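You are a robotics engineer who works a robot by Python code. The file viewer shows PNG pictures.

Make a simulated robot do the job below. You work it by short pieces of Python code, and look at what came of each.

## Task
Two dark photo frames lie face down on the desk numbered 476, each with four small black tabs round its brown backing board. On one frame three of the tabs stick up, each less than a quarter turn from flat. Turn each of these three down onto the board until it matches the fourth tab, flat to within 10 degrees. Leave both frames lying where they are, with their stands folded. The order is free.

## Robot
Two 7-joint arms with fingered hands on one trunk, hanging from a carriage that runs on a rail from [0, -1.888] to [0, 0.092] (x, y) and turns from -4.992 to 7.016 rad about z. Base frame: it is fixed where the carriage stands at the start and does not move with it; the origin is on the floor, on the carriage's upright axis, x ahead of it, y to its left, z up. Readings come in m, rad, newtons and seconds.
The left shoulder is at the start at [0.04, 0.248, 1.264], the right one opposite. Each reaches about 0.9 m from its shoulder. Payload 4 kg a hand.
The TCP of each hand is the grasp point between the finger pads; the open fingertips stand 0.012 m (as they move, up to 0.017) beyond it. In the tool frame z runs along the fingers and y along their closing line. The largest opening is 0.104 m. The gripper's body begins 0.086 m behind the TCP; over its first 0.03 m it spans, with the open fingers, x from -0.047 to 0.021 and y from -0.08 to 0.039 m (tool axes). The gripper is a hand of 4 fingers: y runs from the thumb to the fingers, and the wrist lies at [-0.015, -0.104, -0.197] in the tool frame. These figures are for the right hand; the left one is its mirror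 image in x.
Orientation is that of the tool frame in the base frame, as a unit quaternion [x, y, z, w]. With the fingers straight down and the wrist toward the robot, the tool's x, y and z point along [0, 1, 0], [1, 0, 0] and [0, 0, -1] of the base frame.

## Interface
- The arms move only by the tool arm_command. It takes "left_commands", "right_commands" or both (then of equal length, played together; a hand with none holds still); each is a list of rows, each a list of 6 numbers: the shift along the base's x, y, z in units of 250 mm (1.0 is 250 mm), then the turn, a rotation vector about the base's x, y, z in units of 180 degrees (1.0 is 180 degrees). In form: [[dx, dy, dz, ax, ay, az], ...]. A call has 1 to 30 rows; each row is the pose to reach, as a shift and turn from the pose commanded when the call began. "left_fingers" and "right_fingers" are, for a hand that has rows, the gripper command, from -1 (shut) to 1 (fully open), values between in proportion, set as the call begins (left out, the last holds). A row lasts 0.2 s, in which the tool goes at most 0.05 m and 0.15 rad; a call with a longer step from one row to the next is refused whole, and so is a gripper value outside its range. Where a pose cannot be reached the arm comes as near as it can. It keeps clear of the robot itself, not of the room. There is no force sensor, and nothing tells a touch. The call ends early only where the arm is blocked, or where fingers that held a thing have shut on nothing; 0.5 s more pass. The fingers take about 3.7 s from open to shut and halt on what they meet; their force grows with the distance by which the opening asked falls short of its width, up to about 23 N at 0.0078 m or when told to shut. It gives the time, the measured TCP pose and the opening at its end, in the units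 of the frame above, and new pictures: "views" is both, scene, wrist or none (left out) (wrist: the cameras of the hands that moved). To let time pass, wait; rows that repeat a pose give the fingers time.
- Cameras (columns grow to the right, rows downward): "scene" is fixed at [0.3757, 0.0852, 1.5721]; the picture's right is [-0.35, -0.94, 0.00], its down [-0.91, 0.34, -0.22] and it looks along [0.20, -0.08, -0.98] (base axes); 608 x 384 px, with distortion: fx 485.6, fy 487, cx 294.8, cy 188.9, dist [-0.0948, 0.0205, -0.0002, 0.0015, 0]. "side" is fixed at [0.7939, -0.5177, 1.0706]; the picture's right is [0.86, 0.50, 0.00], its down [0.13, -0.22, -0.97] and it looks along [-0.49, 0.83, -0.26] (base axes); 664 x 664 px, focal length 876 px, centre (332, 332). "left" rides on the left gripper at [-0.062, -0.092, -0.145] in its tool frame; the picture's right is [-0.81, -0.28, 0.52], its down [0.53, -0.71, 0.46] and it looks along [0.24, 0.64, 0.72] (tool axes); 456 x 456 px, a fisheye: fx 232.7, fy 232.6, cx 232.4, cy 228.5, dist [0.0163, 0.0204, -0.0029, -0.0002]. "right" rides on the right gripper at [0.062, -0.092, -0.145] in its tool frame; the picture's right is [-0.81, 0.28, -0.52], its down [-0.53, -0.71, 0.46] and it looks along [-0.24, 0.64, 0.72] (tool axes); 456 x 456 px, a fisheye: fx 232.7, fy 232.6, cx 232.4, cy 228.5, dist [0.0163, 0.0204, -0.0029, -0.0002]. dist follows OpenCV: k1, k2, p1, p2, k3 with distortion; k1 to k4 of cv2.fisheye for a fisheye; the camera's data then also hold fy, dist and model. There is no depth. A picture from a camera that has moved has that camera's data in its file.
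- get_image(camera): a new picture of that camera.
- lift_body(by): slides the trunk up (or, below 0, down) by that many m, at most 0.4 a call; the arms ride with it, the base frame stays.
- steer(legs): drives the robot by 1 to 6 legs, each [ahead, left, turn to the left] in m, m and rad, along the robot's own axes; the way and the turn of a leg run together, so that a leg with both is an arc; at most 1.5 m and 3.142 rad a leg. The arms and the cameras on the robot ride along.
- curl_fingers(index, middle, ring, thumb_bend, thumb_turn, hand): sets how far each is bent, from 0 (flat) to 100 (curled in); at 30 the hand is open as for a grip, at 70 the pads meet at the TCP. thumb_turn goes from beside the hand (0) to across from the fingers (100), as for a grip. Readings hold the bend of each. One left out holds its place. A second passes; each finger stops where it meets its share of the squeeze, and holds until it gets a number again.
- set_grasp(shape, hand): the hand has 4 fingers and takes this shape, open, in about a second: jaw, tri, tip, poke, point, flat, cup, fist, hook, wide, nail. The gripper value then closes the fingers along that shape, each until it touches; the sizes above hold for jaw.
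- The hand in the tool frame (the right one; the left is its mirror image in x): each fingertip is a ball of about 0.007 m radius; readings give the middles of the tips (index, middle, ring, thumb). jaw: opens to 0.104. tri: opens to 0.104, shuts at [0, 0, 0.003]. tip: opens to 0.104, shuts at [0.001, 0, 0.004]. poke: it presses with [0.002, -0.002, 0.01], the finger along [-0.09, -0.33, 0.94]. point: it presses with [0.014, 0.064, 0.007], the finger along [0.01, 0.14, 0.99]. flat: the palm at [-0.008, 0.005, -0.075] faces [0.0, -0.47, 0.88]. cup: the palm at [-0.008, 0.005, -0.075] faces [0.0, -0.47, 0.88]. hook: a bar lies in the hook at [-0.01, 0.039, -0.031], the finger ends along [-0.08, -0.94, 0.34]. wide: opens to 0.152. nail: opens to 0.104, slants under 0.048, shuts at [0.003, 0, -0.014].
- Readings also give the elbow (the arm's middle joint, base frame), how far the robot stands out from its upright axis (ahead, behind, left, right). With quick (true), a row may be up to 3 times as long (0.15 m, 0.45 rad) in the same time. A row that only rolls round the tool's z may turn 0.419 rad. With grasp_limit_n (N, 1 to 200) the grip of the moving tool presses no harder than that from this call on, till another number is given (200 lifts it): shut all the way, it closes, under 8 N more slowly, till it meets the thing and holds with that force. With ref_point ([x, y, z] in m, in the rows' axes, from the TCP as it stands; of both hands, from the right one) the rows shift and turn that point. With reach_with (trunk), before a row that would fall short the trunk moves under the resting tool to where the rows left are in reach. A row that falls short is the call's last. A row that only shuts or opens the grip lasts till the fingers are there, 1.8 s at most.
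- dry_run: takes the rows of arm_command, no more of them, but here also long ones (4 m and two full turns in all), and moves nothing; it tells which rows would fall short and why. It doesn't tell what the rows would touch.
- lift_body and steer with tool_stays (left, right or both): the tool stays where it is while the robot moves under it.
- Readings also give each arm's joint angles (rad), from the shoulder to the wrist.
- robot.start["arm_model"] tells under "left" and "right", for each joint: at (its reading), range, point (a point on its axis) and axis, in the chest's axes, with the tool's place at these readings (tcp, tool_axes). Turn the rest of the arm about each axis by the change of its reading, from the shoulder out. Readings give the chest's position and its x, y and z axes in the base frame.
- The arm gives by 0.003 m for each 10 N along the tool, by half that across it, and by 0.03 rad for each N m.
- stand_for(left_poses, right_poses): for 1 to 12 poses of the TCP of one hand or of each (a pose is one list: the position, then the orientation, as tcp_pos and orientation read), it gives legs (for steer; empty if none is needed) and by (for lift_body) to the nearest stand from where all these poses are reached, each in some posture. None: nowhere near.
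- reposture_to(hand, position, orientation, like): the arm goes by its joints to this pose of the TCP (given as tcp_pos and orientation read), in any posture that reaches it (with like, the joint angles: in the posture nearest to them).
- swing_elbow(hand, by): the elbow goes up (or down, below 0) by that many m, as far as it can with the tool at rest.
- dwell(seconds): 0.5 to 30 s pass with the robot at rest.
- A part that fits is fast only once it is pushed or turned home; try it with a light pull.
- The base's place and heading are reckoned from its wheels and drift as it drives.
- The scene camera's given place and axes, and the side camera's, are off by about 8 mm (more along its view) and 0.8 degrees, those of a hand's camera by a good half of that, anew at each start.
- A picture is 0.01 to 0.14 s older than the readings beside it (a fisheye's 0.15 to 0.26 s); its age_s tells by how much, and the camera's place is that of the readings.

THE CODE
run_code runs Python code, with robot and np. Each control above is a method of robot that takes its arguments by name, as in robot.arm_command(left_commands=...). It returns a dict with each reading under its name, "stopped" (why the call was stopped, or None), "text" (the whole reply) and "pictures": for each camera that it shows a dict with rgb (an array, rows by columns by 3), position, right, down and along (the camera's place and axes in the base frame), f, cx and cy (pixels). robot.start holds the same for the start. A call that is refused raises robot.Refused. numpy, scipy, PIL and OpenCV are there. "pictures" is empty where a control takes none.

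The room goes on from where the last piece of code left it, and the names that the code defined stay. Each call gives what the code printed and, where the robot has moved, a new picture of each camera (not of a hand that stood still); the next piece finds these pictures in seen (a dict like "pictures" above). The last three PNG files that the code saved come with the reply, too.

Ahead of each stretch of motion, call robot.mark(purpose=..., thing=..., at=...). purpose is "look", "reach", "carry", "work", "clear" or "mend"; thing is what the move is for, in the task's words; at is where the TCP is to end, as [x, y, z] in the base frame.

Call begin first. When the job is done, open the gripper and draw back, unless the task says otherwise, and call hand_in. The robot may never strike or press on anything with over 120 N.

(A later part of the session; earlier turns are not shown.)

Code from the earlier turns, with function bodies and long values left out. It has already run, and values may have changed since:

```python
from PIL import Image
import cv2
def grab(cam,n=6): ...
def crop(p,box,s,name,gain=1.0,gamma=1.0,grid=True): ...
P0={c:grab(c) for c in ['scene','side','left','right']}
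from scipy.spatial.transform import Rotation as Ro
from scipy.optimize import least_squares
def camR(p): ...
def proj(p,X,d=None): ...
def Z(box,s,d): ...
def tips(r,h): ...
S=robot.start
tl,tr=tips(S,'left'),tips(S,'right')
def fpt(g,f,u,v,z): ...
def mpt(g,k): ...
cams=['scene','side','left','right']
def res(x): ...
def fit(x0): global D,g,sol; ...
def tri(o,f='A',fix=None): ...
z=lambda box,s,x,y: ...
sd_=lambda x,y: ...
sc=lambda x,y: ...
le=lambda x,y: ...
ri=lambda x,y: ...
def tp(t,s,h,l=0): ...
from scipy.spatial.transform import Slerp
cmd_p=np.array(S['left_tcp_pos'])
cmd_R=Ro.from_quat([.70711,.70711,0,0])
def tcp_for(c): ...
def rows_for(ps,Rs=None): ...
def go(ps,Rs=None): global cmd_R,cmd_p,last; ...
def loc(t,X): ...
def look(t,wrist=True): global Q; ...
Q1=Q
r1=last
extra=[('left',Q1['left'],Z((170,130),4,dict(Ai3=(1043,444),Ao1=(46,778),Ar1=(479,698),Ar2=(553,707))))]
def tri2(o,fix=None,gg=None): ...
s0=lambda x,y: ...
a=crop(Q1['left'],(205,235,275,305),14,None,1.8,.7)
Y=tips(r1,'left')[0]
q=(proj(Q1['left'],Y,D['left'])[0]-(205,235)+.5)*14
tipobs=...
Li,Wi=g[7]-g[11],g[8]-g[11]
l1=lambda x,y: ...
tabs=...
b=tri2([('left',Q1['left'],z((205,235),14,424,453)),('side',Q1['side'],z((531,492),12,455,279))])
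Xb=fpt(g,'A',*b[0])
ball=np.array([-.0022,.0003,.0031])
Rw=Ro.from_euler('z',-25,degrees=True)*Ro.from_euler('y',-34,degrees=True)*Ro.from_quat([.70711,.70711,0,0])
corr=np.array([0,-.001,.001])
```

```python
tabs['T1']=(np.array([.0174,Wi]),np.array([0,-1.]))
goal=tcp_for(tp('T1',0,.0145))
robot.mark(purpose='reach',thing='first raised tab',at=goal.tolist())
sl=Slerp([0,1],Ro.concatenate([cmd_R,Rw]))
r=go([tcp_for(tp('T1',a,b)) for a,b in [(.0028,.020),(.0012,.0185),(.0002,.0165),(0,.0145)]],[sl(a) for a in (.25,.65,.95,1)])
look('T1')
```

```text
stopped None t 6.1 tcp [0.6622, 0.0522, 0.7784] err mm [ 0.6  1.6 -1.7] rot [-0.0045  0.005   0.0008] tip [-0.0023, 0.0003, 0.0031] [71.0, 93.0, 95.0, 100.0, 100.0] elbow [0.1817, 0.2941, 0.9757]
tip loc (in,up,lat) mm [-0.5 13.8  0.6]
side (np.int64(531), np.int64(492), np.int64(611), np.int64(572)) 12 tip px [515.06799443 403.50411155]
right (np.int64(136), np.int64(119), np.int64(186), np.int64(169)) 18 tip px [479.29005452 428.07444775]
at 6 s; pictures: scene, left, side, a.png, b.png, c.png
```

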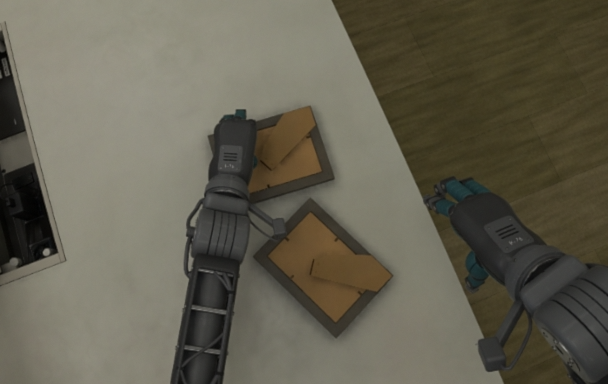

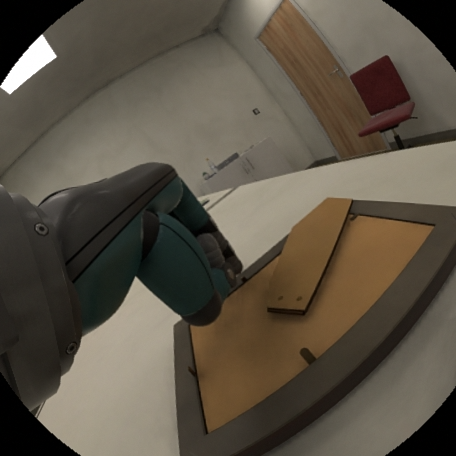

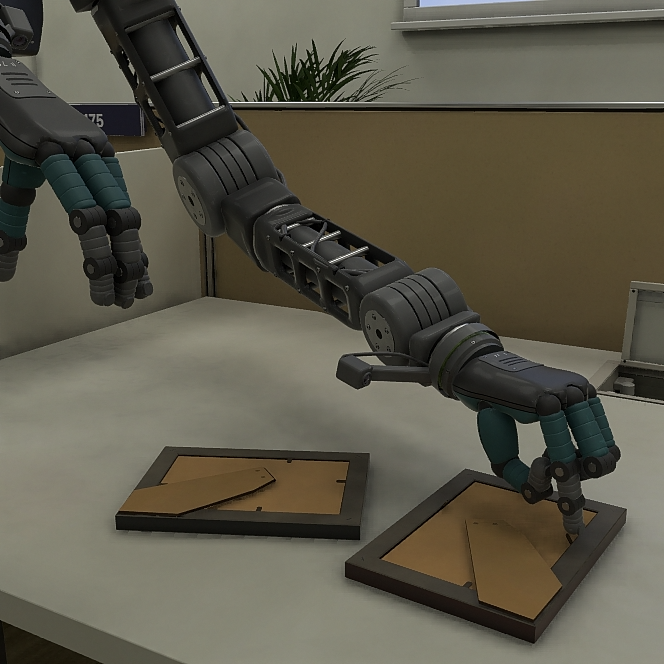

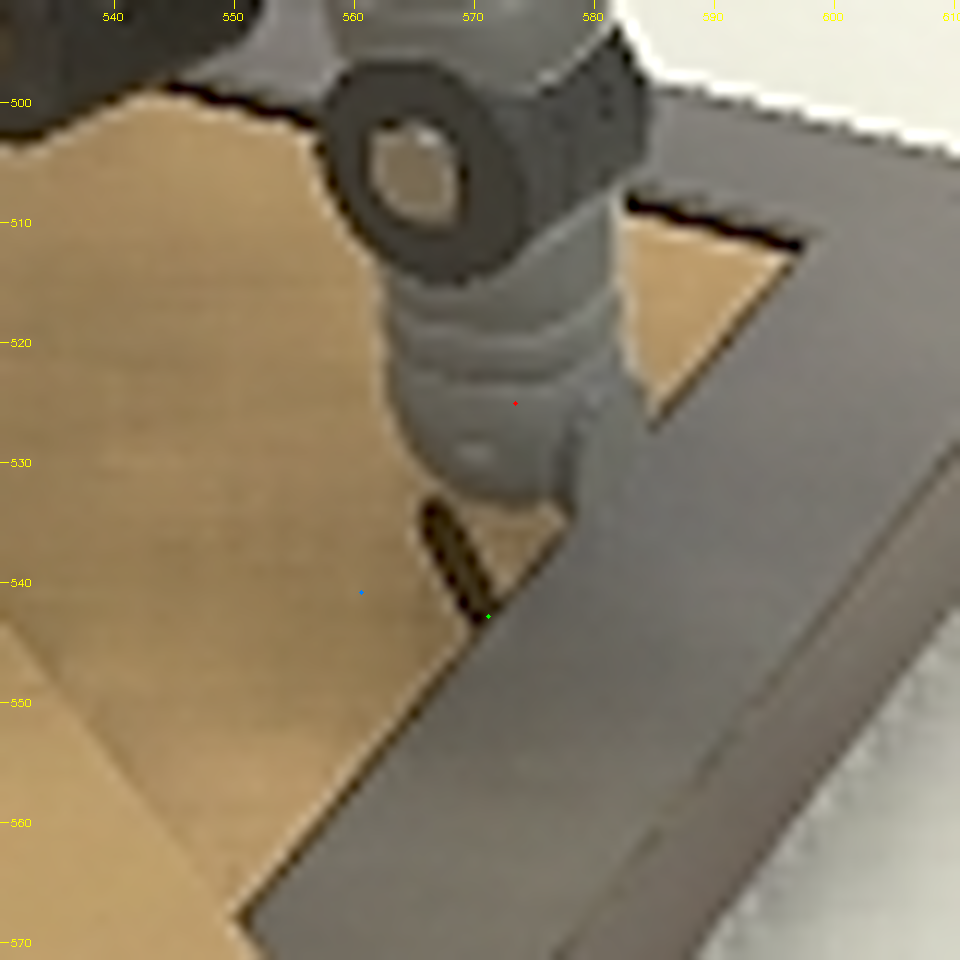

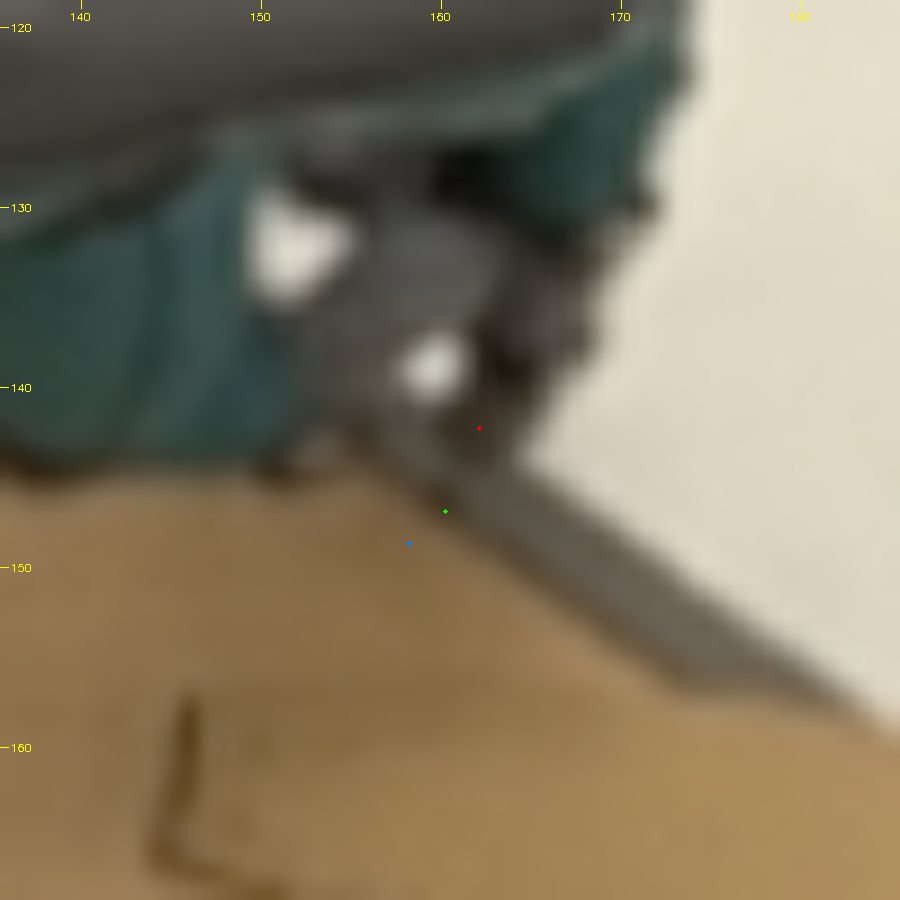

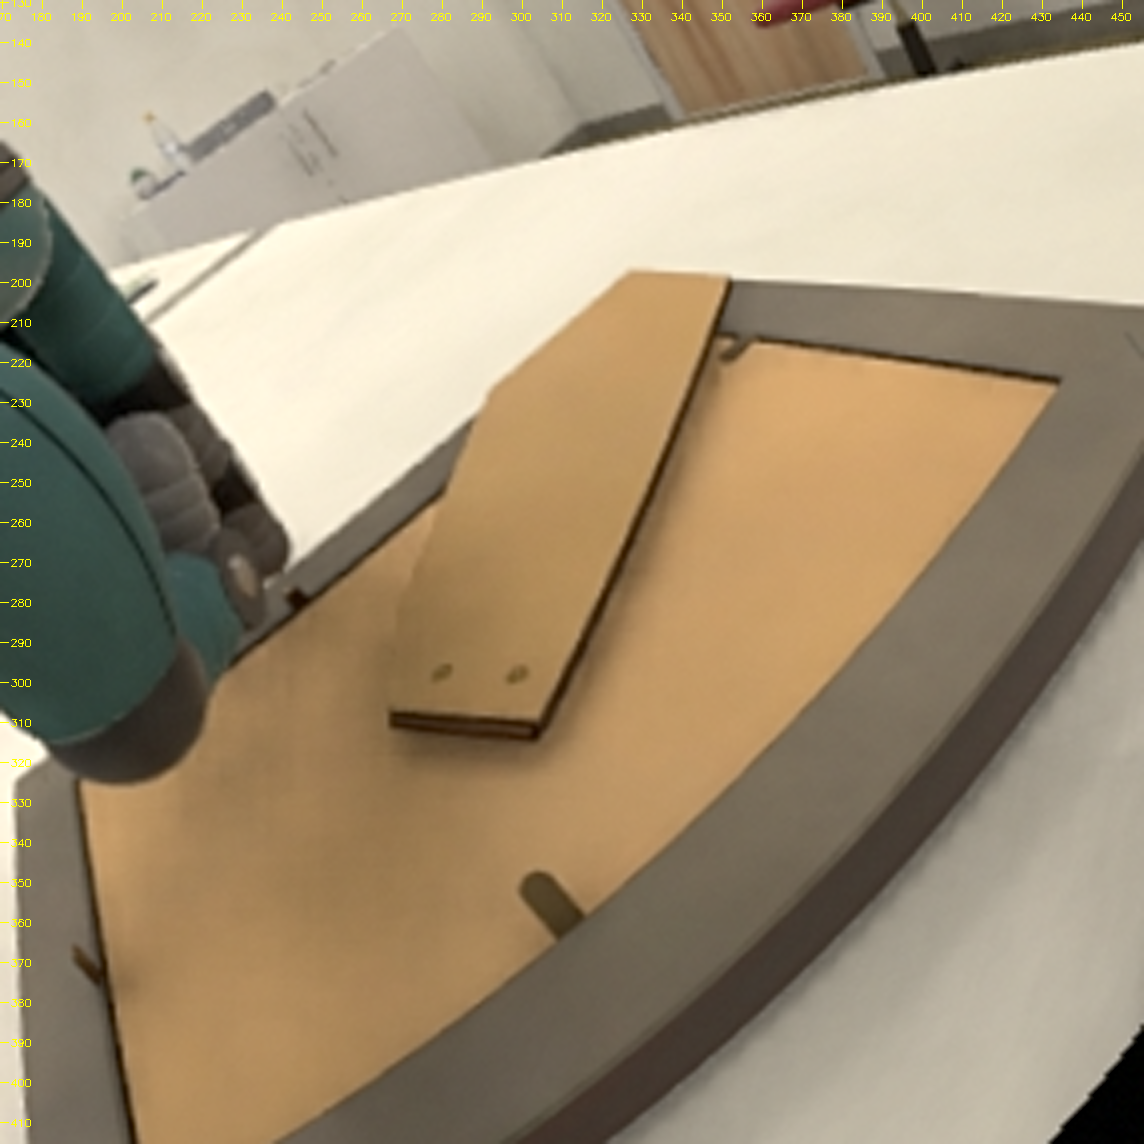

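```python
path=[(.0012,.012),(.0026,.0103),(.0038,.0087),(.0046,.007),(.005,.0055),(.005,.004)]
ps=[tcp_for(tp('T1',a,b)) for a,b in path]
robot.mark(purpose='work',thing='first raised tab',at=ps[-1].tolist())
r=go(ps)
look('T1')
```

```text
stopped None t 7.8 tcp [0.6582, 0.0514, 0.7703] err mm [1.6 0.5 0.7] rot [-0.0043 -0.0024  0.    ] tip [-0.0018, 0.0003, 0.0032] [71.0, 93.0, 95.0, 100.0, 100.0] elbow [0.1814, 0.2933, 0.9722]
tip loc (in,up,lat) mm [ 3.2  5.6 -0. ]
side (np.int64(531), np.int64(492), np.int64(611), np.int64(572)) 12 tip px [441.55500334 516.49051092]
right (np.int64(136), np.int64(119), np.int64(186), np.int64(169)) 18 tip px [441.76115153 496.08078309]
at 8 s; pictures: scene, left, side, a.png, b.png, c.png
```

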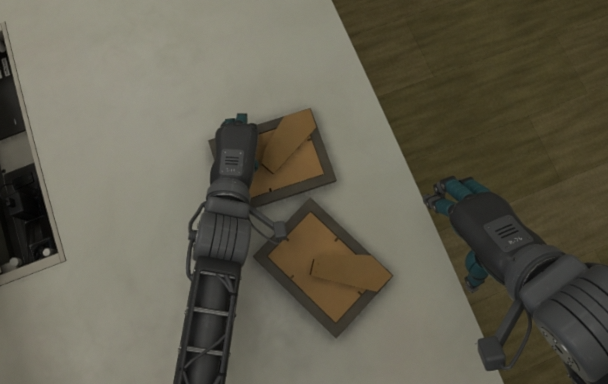

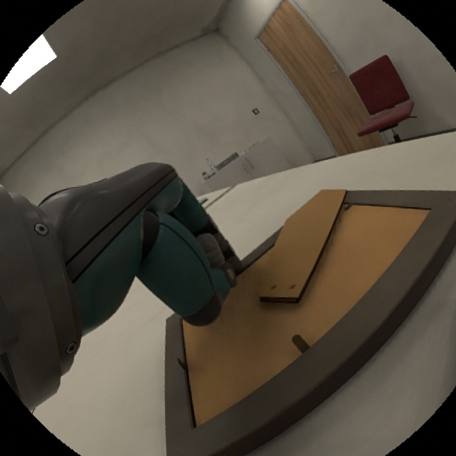

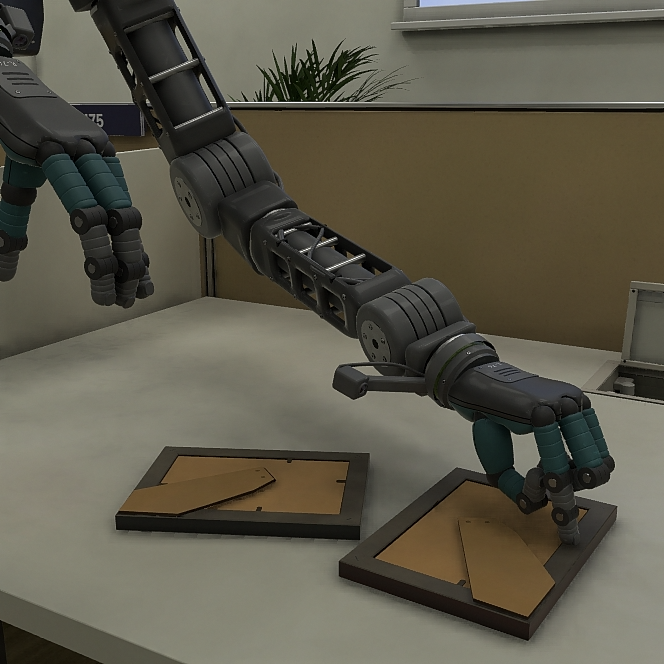

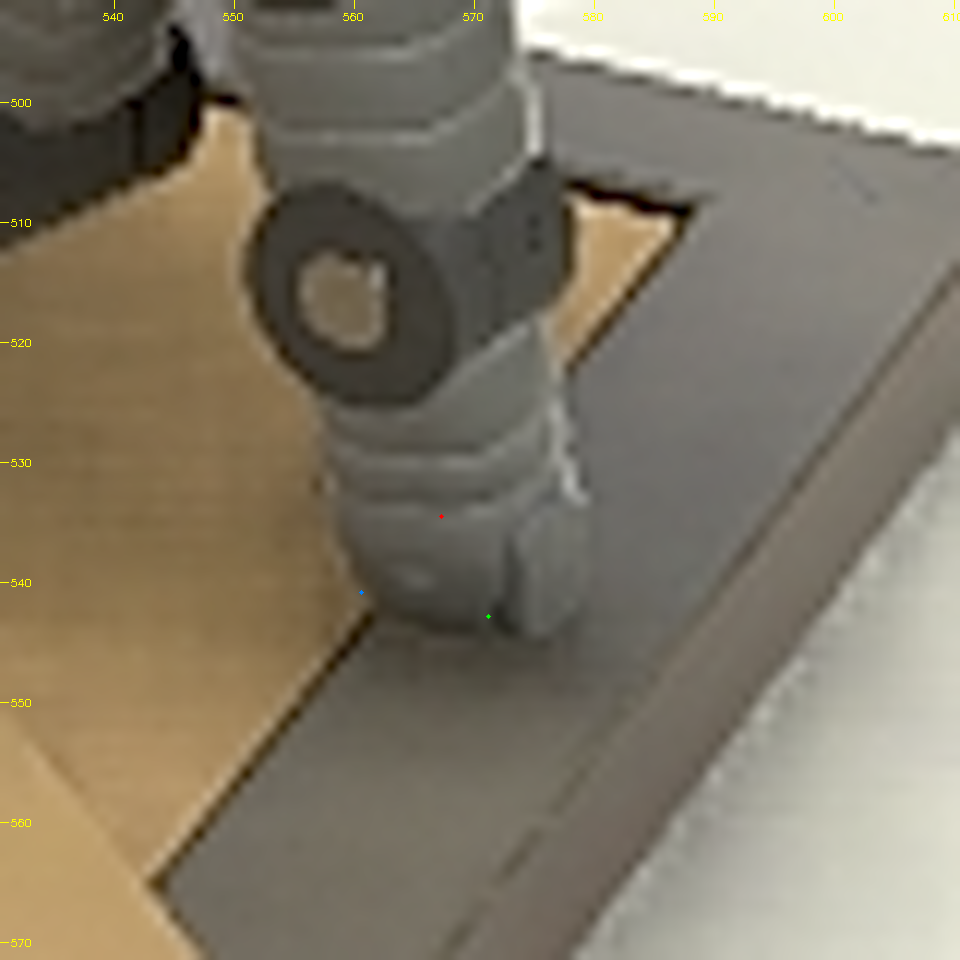

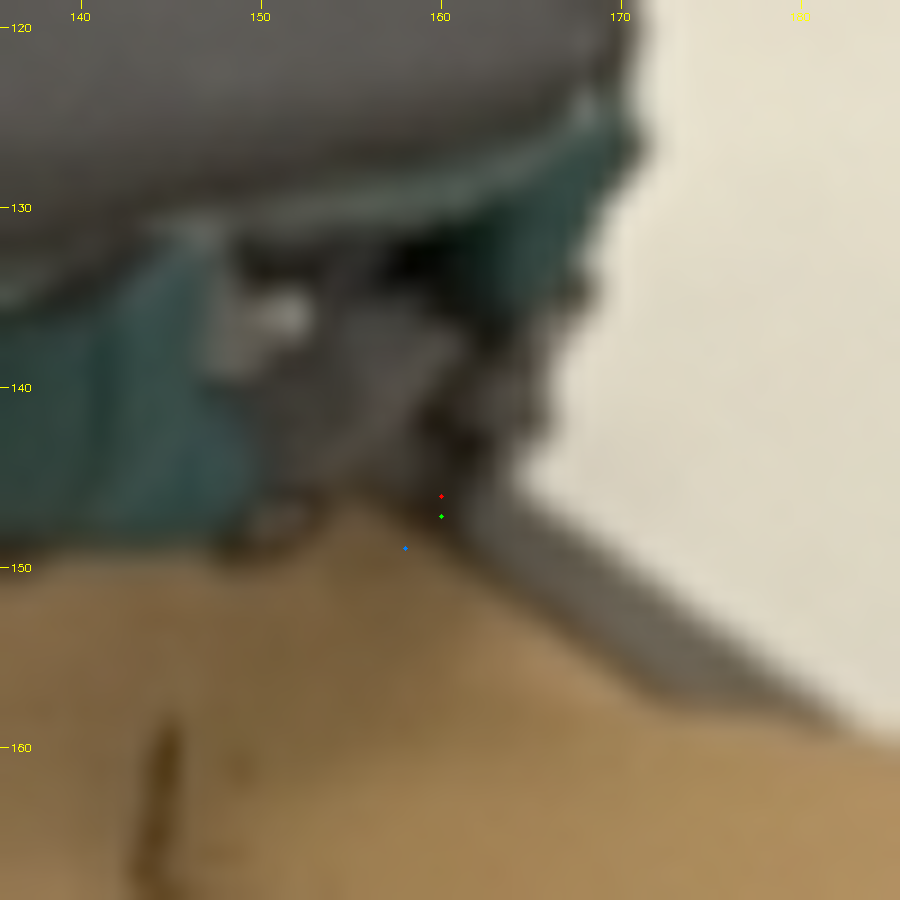

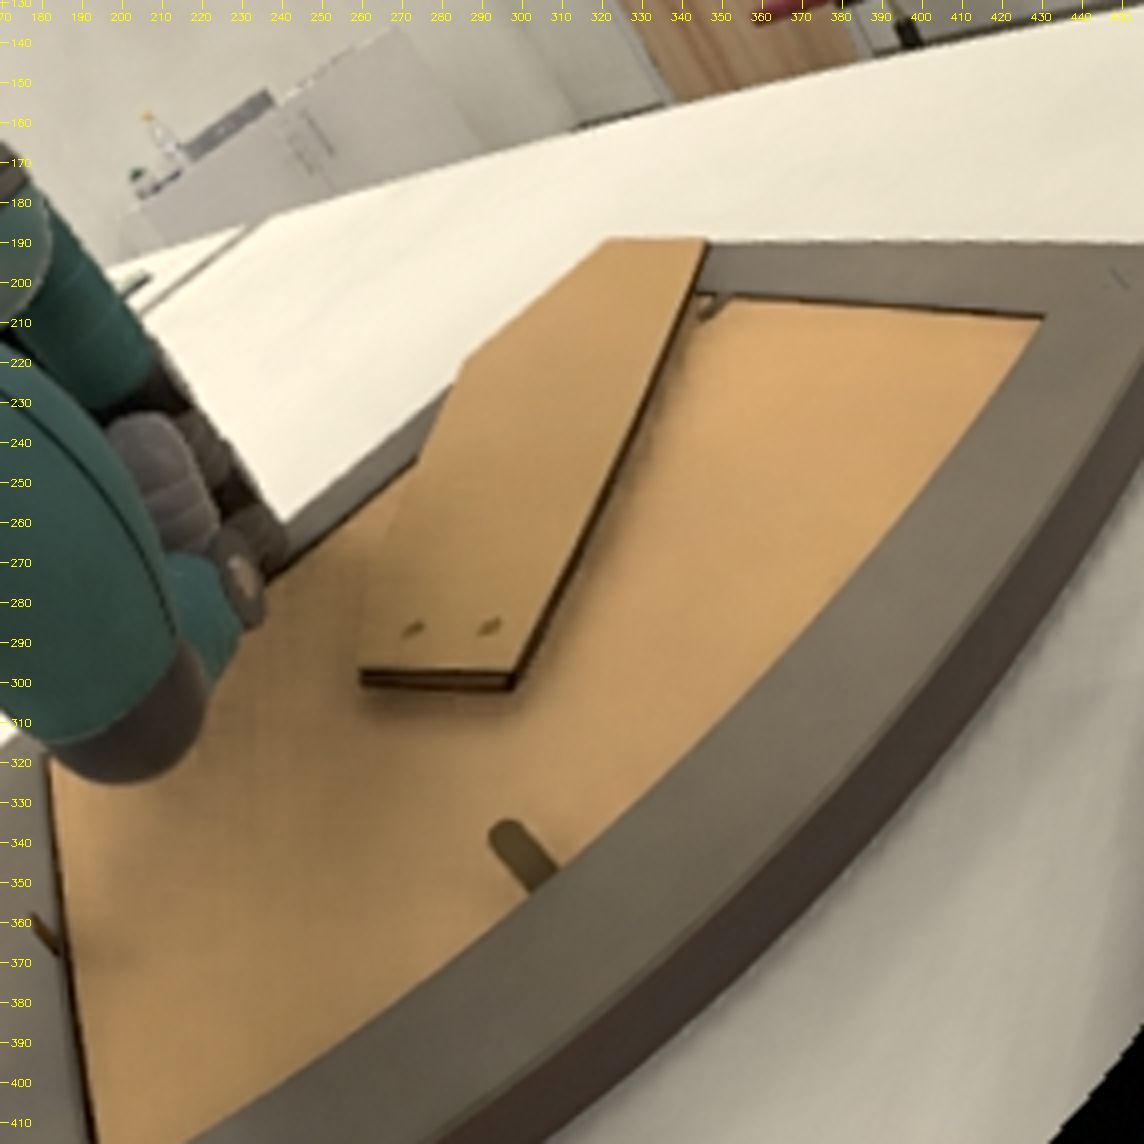

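```python
from scipy.ndimage import map_coordinates, gaussian_filter
g0=g.copy()
uu,vv=np.meshgrid(np.arange(-.097,.0971,.0008),np.arange(-.072,.0721,.0008)); uu=uu.ravel(); vv=vv.ravel()
do=np.maximum(abs(uu)-g[7],abs(vv)-g[8]); di=np.maximum(abs(uu)-Li,abs(vv)-Wi)
m=(abs(do)<.003)|(abs(di)<.003); uu,vv=uu[m],vv[m]
def plane(q,gg=None):
    x,y,a=q; return np.c_[x+uu*np.cos(a)+vv*np.sin(a),y+uu*np.sin(a)-vv*np.cos(a),np.full(len(uu),g[6])]
def samp(im,p,c,X):
    uv=proj(p,X,D[c]); return np.concatenate([map_coordinates(im[...,k],[uv[:,1],uv[:,0]],order=1) for k in (0,2)])
def track(Q,f='A',upd=True):
    i=0 if f=='A' else 3
    q=g[i:i+3].copy()
    for sig in (4,2,.8):
        I={c:gaussian_filter(Q[c]['avg'],(sig,sig,0)) for c in('side','scene')}
        T={c:samp(gaussian_filter(P0[c]['avg'],(sig,sig,0)),P0[c],c,plane(g0[i:i+3])) for c in I}
        q=least_squares(lambda q:np.concatenate([samp(I[c],Q[c],c,plane(q))-T[c] for c in I]),q,loss='cauchy',f_scale=4,x_scale=[.001,.001,.01],diff_step=1e-5).x
    if upd: g[i:i+3]=q
    print('frame',f,'moved mm',((q[:2]-g0[i:i+2])*1e3).round(1),'deg',np.degrees(q[2]-g0[i+2]).round(2))
track(Q); print(loc('T1',tips(last,'left')[0]))
crop(Q['left'],(205,235,275,305),14,'c.png',2.2,.7)
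hold=fpt(g,'A',-(g[7]-.009),-.012,.006); print(hold)
RwR=Ro.from_euler('z',25,degrees=True)*Ro.from_euler('y',-30,degrees=True)*Ro.from_quat([.70711,.70711,0,0])
ballR=ball*[-1,1,1]
cR_p=np.array(S['right_tcp_pos']); cR_R=Ro.from_quat([.70711,.70711,0,0])
def rowsR(ps,Rs=None):
    Rs=Rs or [cR_R]*len(ps)
    return [list(map(float,np.r_[(p-cR_p)/.25,(R*cR_R.inv()).as_rotvec()/np.pi])) for p,R in zip(ps,Rs)]
goalR=hold+[0,0,.010]-RwR.apply(ballR)
n=12; s=np.linspace(0,1,n+1)[1:]; s=s*s*(3-2*s)
c1=goalR+np.array([-.01,-.02,.09])
psR=[(1-a)**2*cR_p+2*a*(1-a)*c1+a*a*goalR for a in s]
sl=Slerp([0,1],Ro.concatenate([cR_R,RwR])); RsR=[sl(min(1,a/.9)) for a in s]
print(robot.dry_run(right_commands=rowsR(psR+[goalR-[0,0,.015]],RsR+[RwR]))['text'])
```

```text
frame A moved mm [-6.2  0.2] deg 1.26
[-3.4  5.6 -1. ]
[ 0.58775236 -0.04843373  0.76818566]
every row is in reach
right fingertips at the last pose, as now bent (base frame): [[0.631, -0.023, 0.792], [0.64, -0.038, 0.792], [0.645, -0.054, 0.795], [0.541, -0.072, 0.735]]
at 8 s; pictures: scene, side, c.png
```

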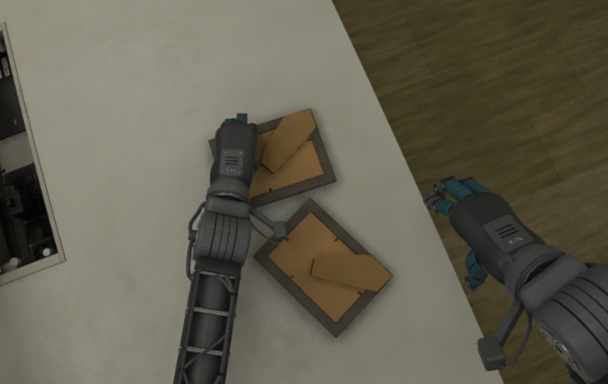

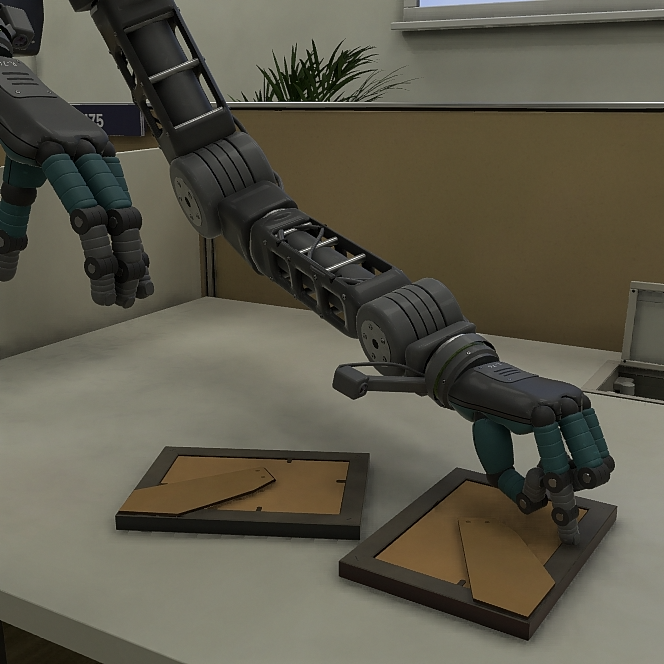

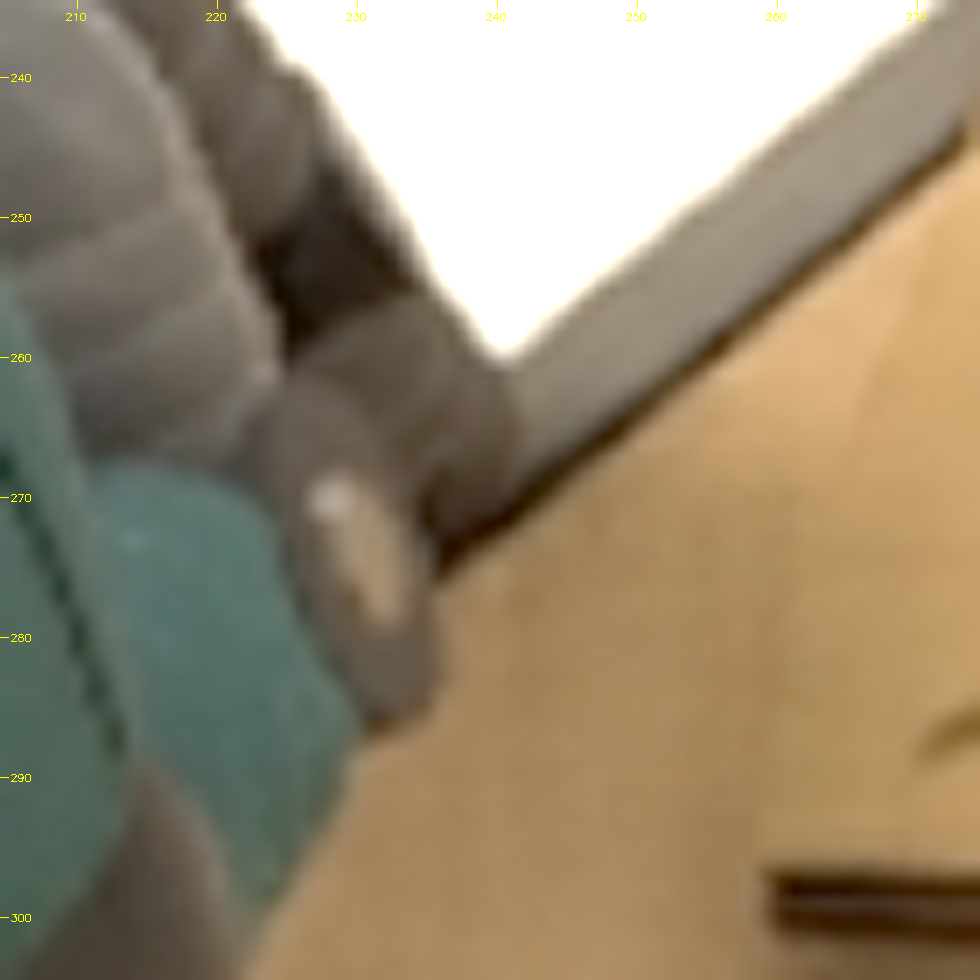

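```python
robot.mark(purpose='reach',thing='rim of the photo frame, to steady it',at=goalR.tolist())
robot.set_grasp(shape='poke',hand='right')
def go2(psL=None,psR=None,RsL=None,RsR=None):
    global cmd_p,cmd_R,cR_p,cR_R,last
    kw={}
    if psL is not None: kw['left_commands']=rows_for(psL,RsL)
    if psR is not None: kw['right_commands']=rowsR(psR,RsR)
    r=robot.arm_command(**kw); last=r
    if psL is not None: cmd_p=np.array(psL[-1]); cmd_R=RsL[-1] if RsL else cmd_R
    if psR is not None: cR_p=np.array(psR[-1]); cR_R=RsR[-1] if RsR else cR_R
    print('stopped',r['stopped'],'t',r['t'])
    for h,p,R in (('left',cmd_p,cmd_R),('right',cR_p,cR_R)):
        print(h,r[h+'_tcp_pos'],'err mm',((np.array(r[h+'_tcp_pos'])-p)*1e3).round(1),'rot',(Ro.from_quat(r[h+'_orientation'])*R.inv()).as_rotvec().round(4),'tip',r[h+'_fingertips'][0],r[h+'_bend'])
    return r
a0=cmd_p.copy(); a2=tcp_for(tp('T1',.0025,.017)); a1=np.r_[a0[:2],a2[2]]
psL=[(1-a)**2*a0+2*a*(1-a)*a1+a*a*a2 for a in s]
r=go2(psL,psR,None,RsR)
def fl(X):
    o=fpt(g,'A',0,0,0); return (np.array([(X-o)@(fpt(g,'A',1,0,0)-o),(X-o)@(fpt(g,'A',0,1,0)-o),(X-o)[2]])*1e3).round(1)
def look(t,tr=True):
    global Q
    Q={c:grab(c,4) for c in cams}
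    if tr: track(Q)
    X=tips(last,'left')[0]; XR=tips(last,'right')[0]; print('tip loc (in,up,lat) mm',loc(t,X),'right tip in frame',fl(XR))
    out=[]
    for c,hw,s in [('side',30,10),('left',30,10)]:
        u,v=proj(Q[c],tp(t,0.002,.006),D[c])[0].astype(int); box=(u-hw,v-hw,u+hw,v+hw)
        a=crop(Q[c],box,s,None,1.8,0.72)
        for Y,col in [(X,(255,0,0)),(tp(t,0,0),(0,255,0)),(tp(t,.0077,-.0007),(0,128,255))]:
            q=(proj(Q[c],Y,D[c])[0]-box[:2]+.5)*s; cv2.circle(a,tuple(int(k) for k in q),2,col,-1)
        print(c,[int(b) for b in box],s); out.append(a)
    Image.fromarray(np.hstack(out)).save('a.png')
look('T1')
```

```text
stopped None t 12.2
left [0.6516, 0.0526, 0.7817] err mm [-1.   0.6 -0.9] rot [-0.0024  0.0017  0.0018] tip [-0.0032, 0.0009, 0.0029] [71.0, 93.0, 95.0, 100.0, 100.0]
right [0.5869, -0.0497, 0.7803] err mm [-0.1  1.5 -0.4] rot [-0.0035 -0.0016 -0.0035] tip [0.0018, 0.0006, 0.0028] [71.0, 93.0, 95.0, 100.0, 100.0]
frame A moved mm [-7.6  1. ] deg 1.22
tip loc (in,up,lat) mm [ 2.1 17.6 -2.2] right tip in frame [-83.7 -10.4  16. ]
side [528, 500, 588, 560] 10
left [212, 249, 272, 309] 10
at 12 s; pictures: scene, right, left, side, a.png
```

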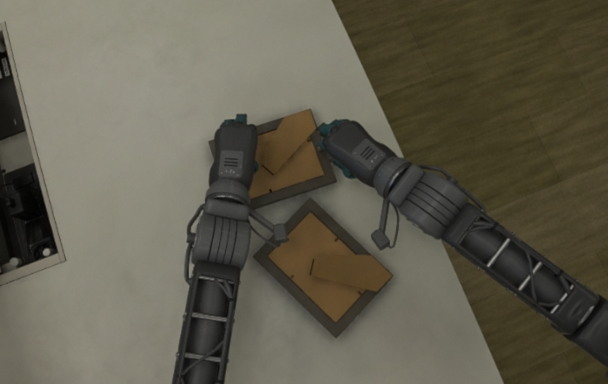

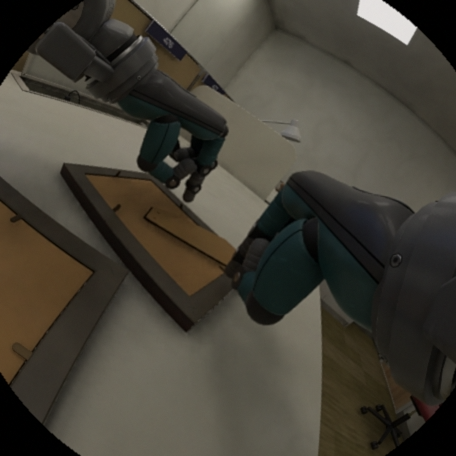

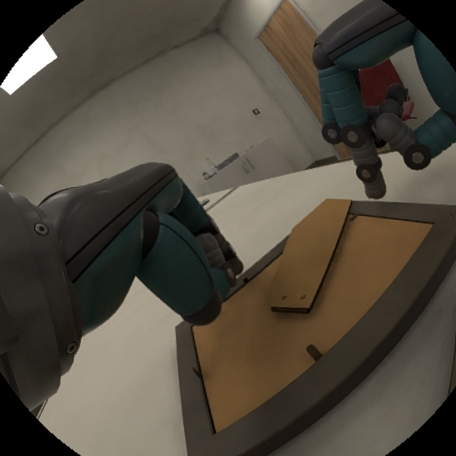

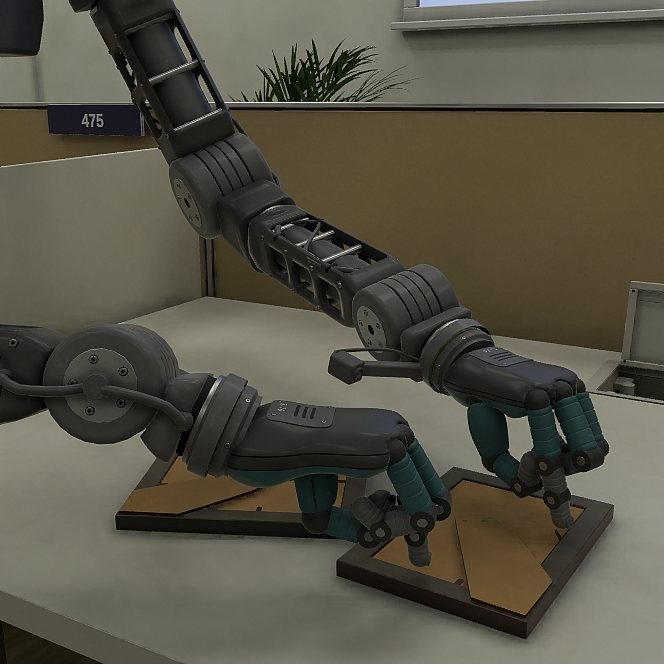

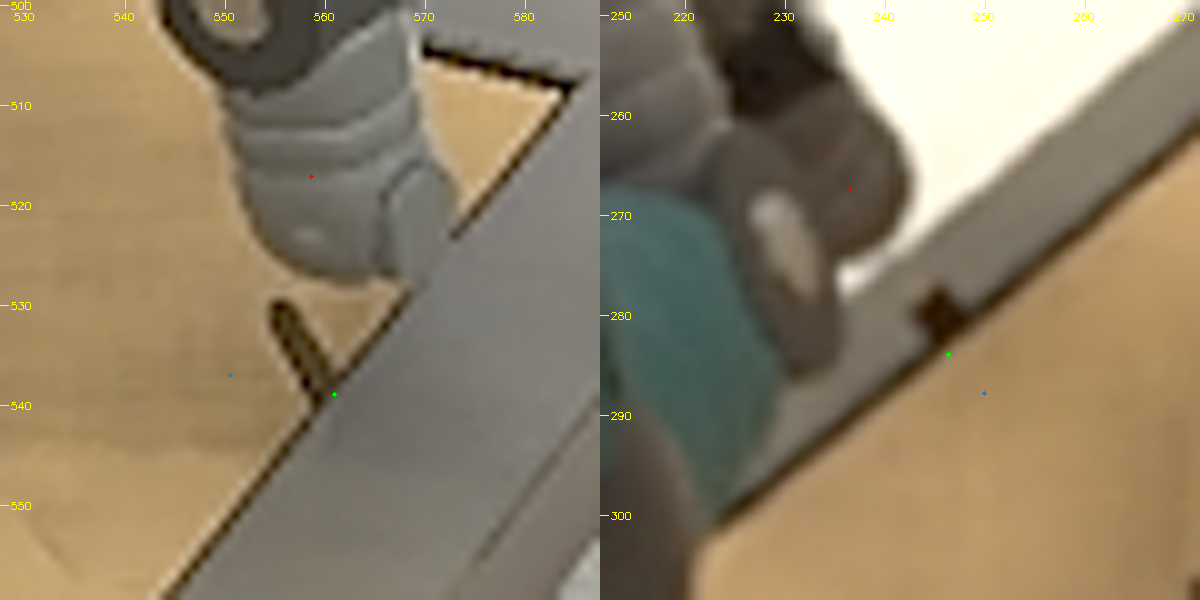

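```python
def vis(t,su,sv,lu=234.8,lv=266.9):
    b=tri2([('left',Q['left'],np.array([lu,lv])),('side',Q['side'],np.array([su,sv]))]); Xb=fpt(g,'A',*b[0]); print('seen',loc(t,Xb),b[1],'commanded',loc(t,cmd_p+cmd_R.apply(ball)-corr),'tcp-based',loc(t,np.array(last['left_tcp_pos'])+cmd_R.apply(ball))); return Xb
vis('T1',*z((528,500),10,335,192))
XR=tips(last,'right')[0]; out=[]
for c in ['side','left']:
    u,v=proj(Q[c],XR,D[c])[0].astype(int); box=(u-30,v-25,u+30,v+35); a=crop(Q[c],box,10,None,1.8,.72)
    q=(proj(Q[c],XR,D[c])[0]-box[:2]+.5)*10
    cv2.circle(a,tuple(int(k) for k in q),int(10*Q[c]['f']*.0062/np.linalg.norm(XR-Q[c]['position'])),(255,0,0),1); out.append(a); print(box,q)
Image.fromarray(np.hstack(out)).save('b.png')
```

```text
seen [ 0.1 17.4 -1.9] [ 1.   0.3  0.5 -0.8] commanded [ 1.1 17.  -0.7] tcp-based [ 2.  17.1 -1.1]
(np.int64(389), np.int64(530), np.int64(449), np.int64(590)) [307.32875758 260.56095079]
(np.int64(347), np.int64(168), np.int64(407), np.int64(228)) [307.1306246  261.32193824]
at 12 s; pictures: b.png
```

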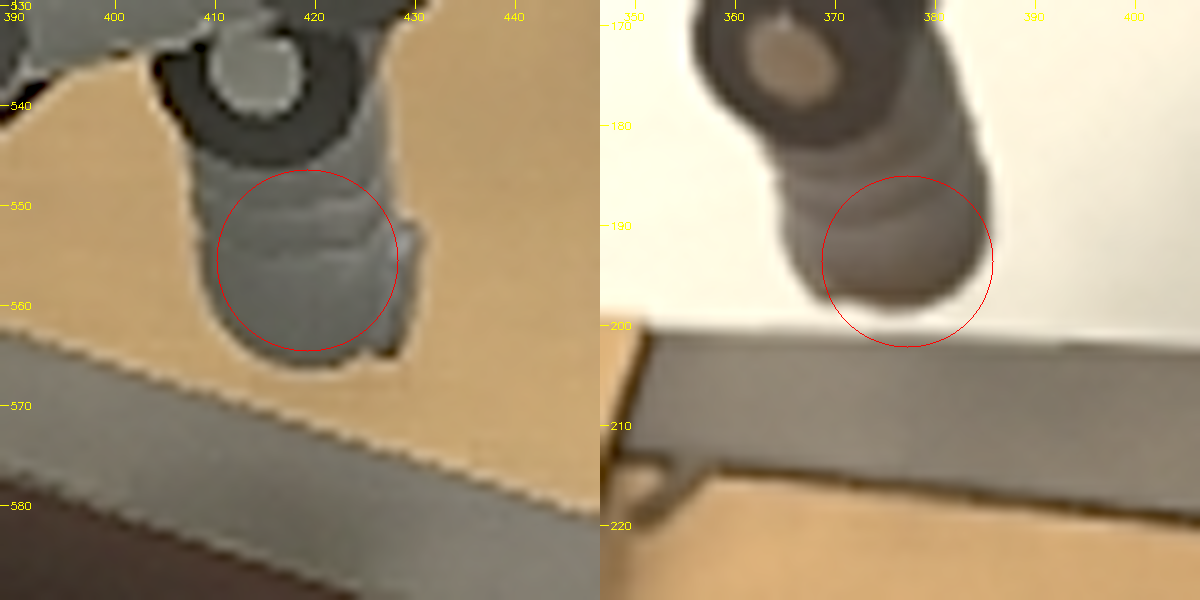

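```python
endR=cR_p+np.array([0,.001,-.0145])
robot.mark(purpose='work',thing='rim of the photo frame, to steady it',at=endR.tolist())
eL=tcp_for(tp('T1',.003,.0145,.0005)); ss=[.35,.65,.85,1]
r=go2([cmd_p+(eL-cmd_p)*a for a in ss],[cR_p+(endR-cR_p)*a for a in ss])
look('T1')
```

```text
stopped None t 13.4
left [0.6518, 0.0537, 0.7811] err mm [1.1 0.4 1. ] rot [-0.0024  0.0017  0.0018] tip [-0.0032, 0.0009, 0.0029] [71.0, 93.0, 95.0, 100.0, 100.0]
right [0.5876, -0.0496, 0.7714] err mm [0.6 0.6 5.2] rot [ 0.0018 -0.005  -0.0037] tip [0.0017, -0.0003, 0.0033] [71.0, 93.0, 95.0, 100.0, 100.0]
frame A moved mm [-7.8  0.9] deg 1.31
tip loc (in,up,lat) mm [ 1.7 17.  -1.1] right tip in frame [-83.8 -10.1   6.2]
side [528, 500, 588, 560] 10
left [210, 245, 270, 305] 10
at 13 s; pictures: scene, right, side, a.png
```

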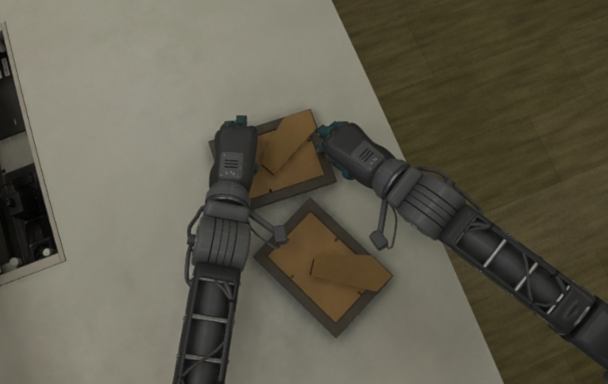

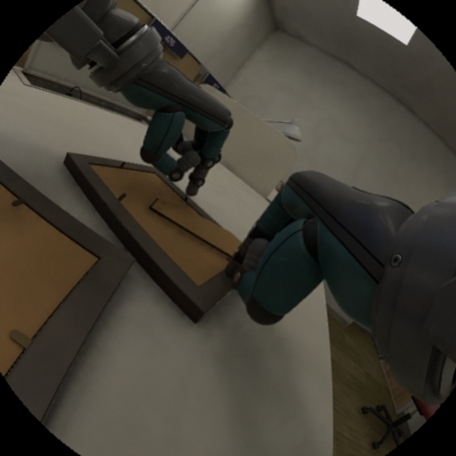

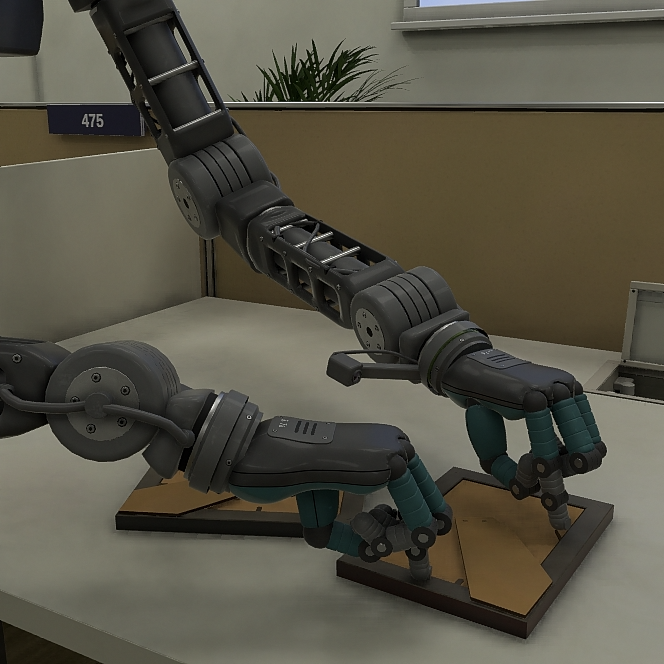

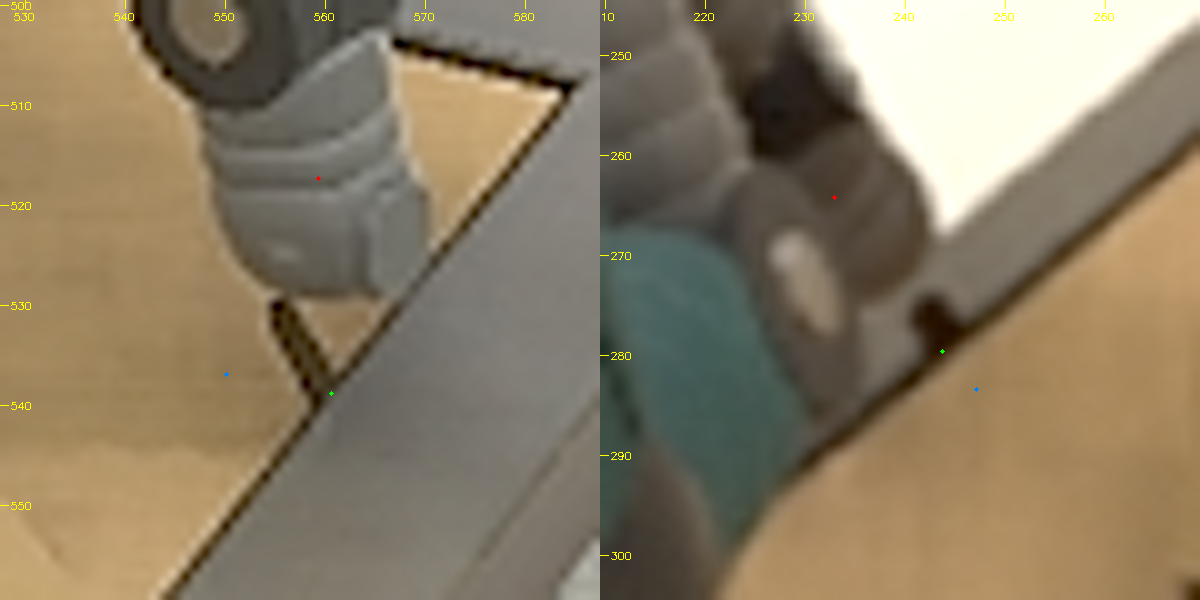

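```python
def rel(t,ref,sball,sref,lref,lball=(234.8,266.9)):
    # ball position from its pixel offsets to a known reference point (in,up,lat) of tab t
    X0=tp(t,*ref)
    def r(x):
        X=tp(t,*x)
        return np.r_[(proj(Q['side'],X,D['side'])-proj(Q['side'],X0,D['side']))[0]-(np.array(sball)-sref),(proj(Q['left'],X,D['left'])-proj(Q['left'],X0,D['left']))[0]-(np.array(lball)-lref)]
    s=least_squares(r,np.zeros(3)); print('ball',(s.x*1e3).round(1),s.fun.round(1),'commanded',loc(t,cmd_p+cmd_R.apply(ball)-corr))
rel('T1',(.0043,.0061,0),z((528,500),10,312,206),z((528,500),10,278,302),z((210,245),10,329,312))
```

```text
ball [ 2.1 14.7 -0.1] [ 0.3 -0.4  0.5  0.2] commanded [ 2.8 14.5  0.5]
at 13 s; pictures: none, as the robot has not moved
```

```python
path=[(.0042,.012),(.0058,.010),(.0072,.008),(.008,.006),(.008,.004),(.0076,.0025)]
ps=[tcp_for(tp('T1',a,b,.0006)) for a,b in path]
robot.mark(purpose='work',thing='first raised tab',at=ps[-1].tolist())
r=go2(ps)
look('T1')
```

```text
stopped None t 15.1
left [0.6485, 0.0537, 0.7703] err mm [2.6 0.1 2.2] rot [-0.0049 -0.0051  0.0002] tip [-0.0018, 0.0036, 0.004] [69.0, 93.0, 95.0, 100.0, 100.0]
right [0.5881, -0.0499, 0.7719] err mm [1.1 0.3 5.7] rot [ 0.0024 -0.0076 -0.0039] tip [0.0017, -0.0003, 0.0033] [71.0, 93.0, 95.0, 100.0, 100.0]
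frame A moved mm [-7.8  0.9] deg 1.28
tip loc (in,up,lat) mm [ 1.8  6.9 -1.1] right tip in frame [-84.1  -9.5   6.7]
side [528, 500, 588, 560] 10
left [205, 237, 265, 297] 10
at 16 s; pictures: scene, left, side, a.png
```

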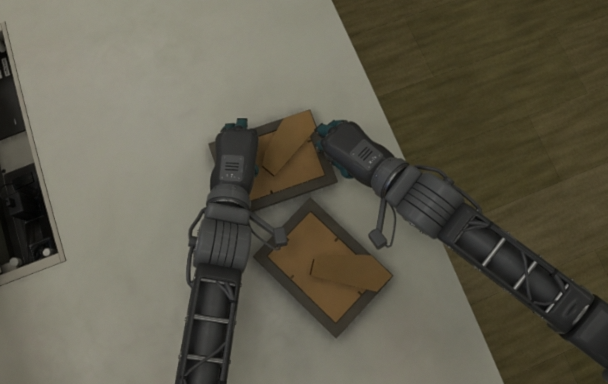

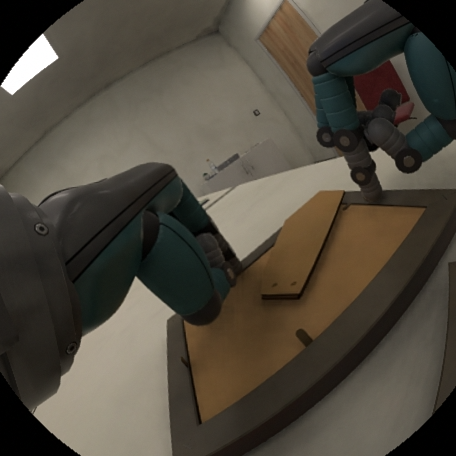

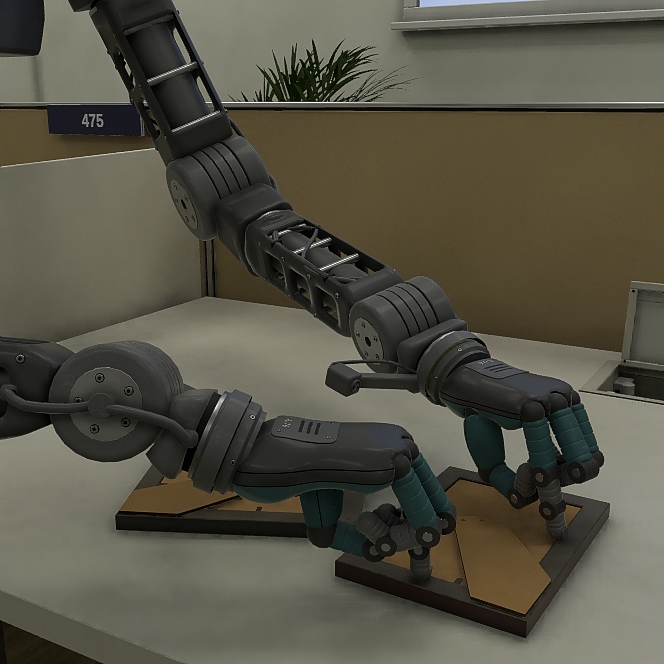

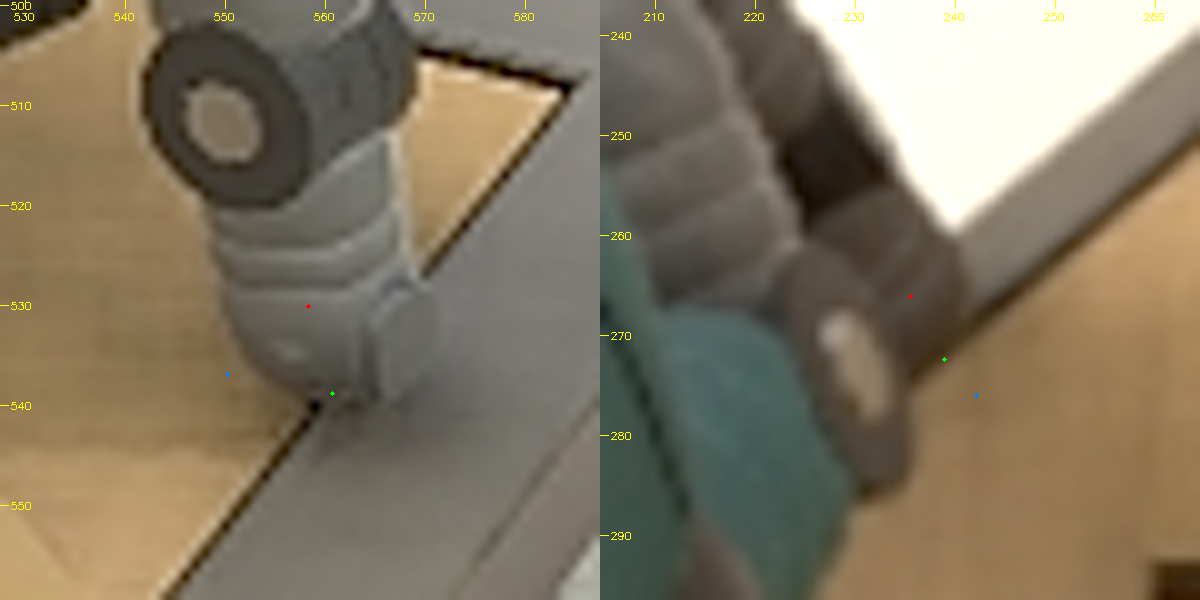

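```python
last=robot.get_image(camera='side'); print(last['text'])
Q={c:grab(c,4) for c in cams}; track(Q)
crop(Q['side'],(520,495,600,560),12,'a.png',1.8,.72)
crop(Q['left'],(205,237,265,297),12,'b.png',2.5,.72)
crop(Q['right'],(165,160,225,220),12,'c.png',2.5,.72)
```

```text
taken
frame A moved mm [-11.2   1.1] deg 2.45
at 17 s; pictures: a.png, b.png, c.png
```

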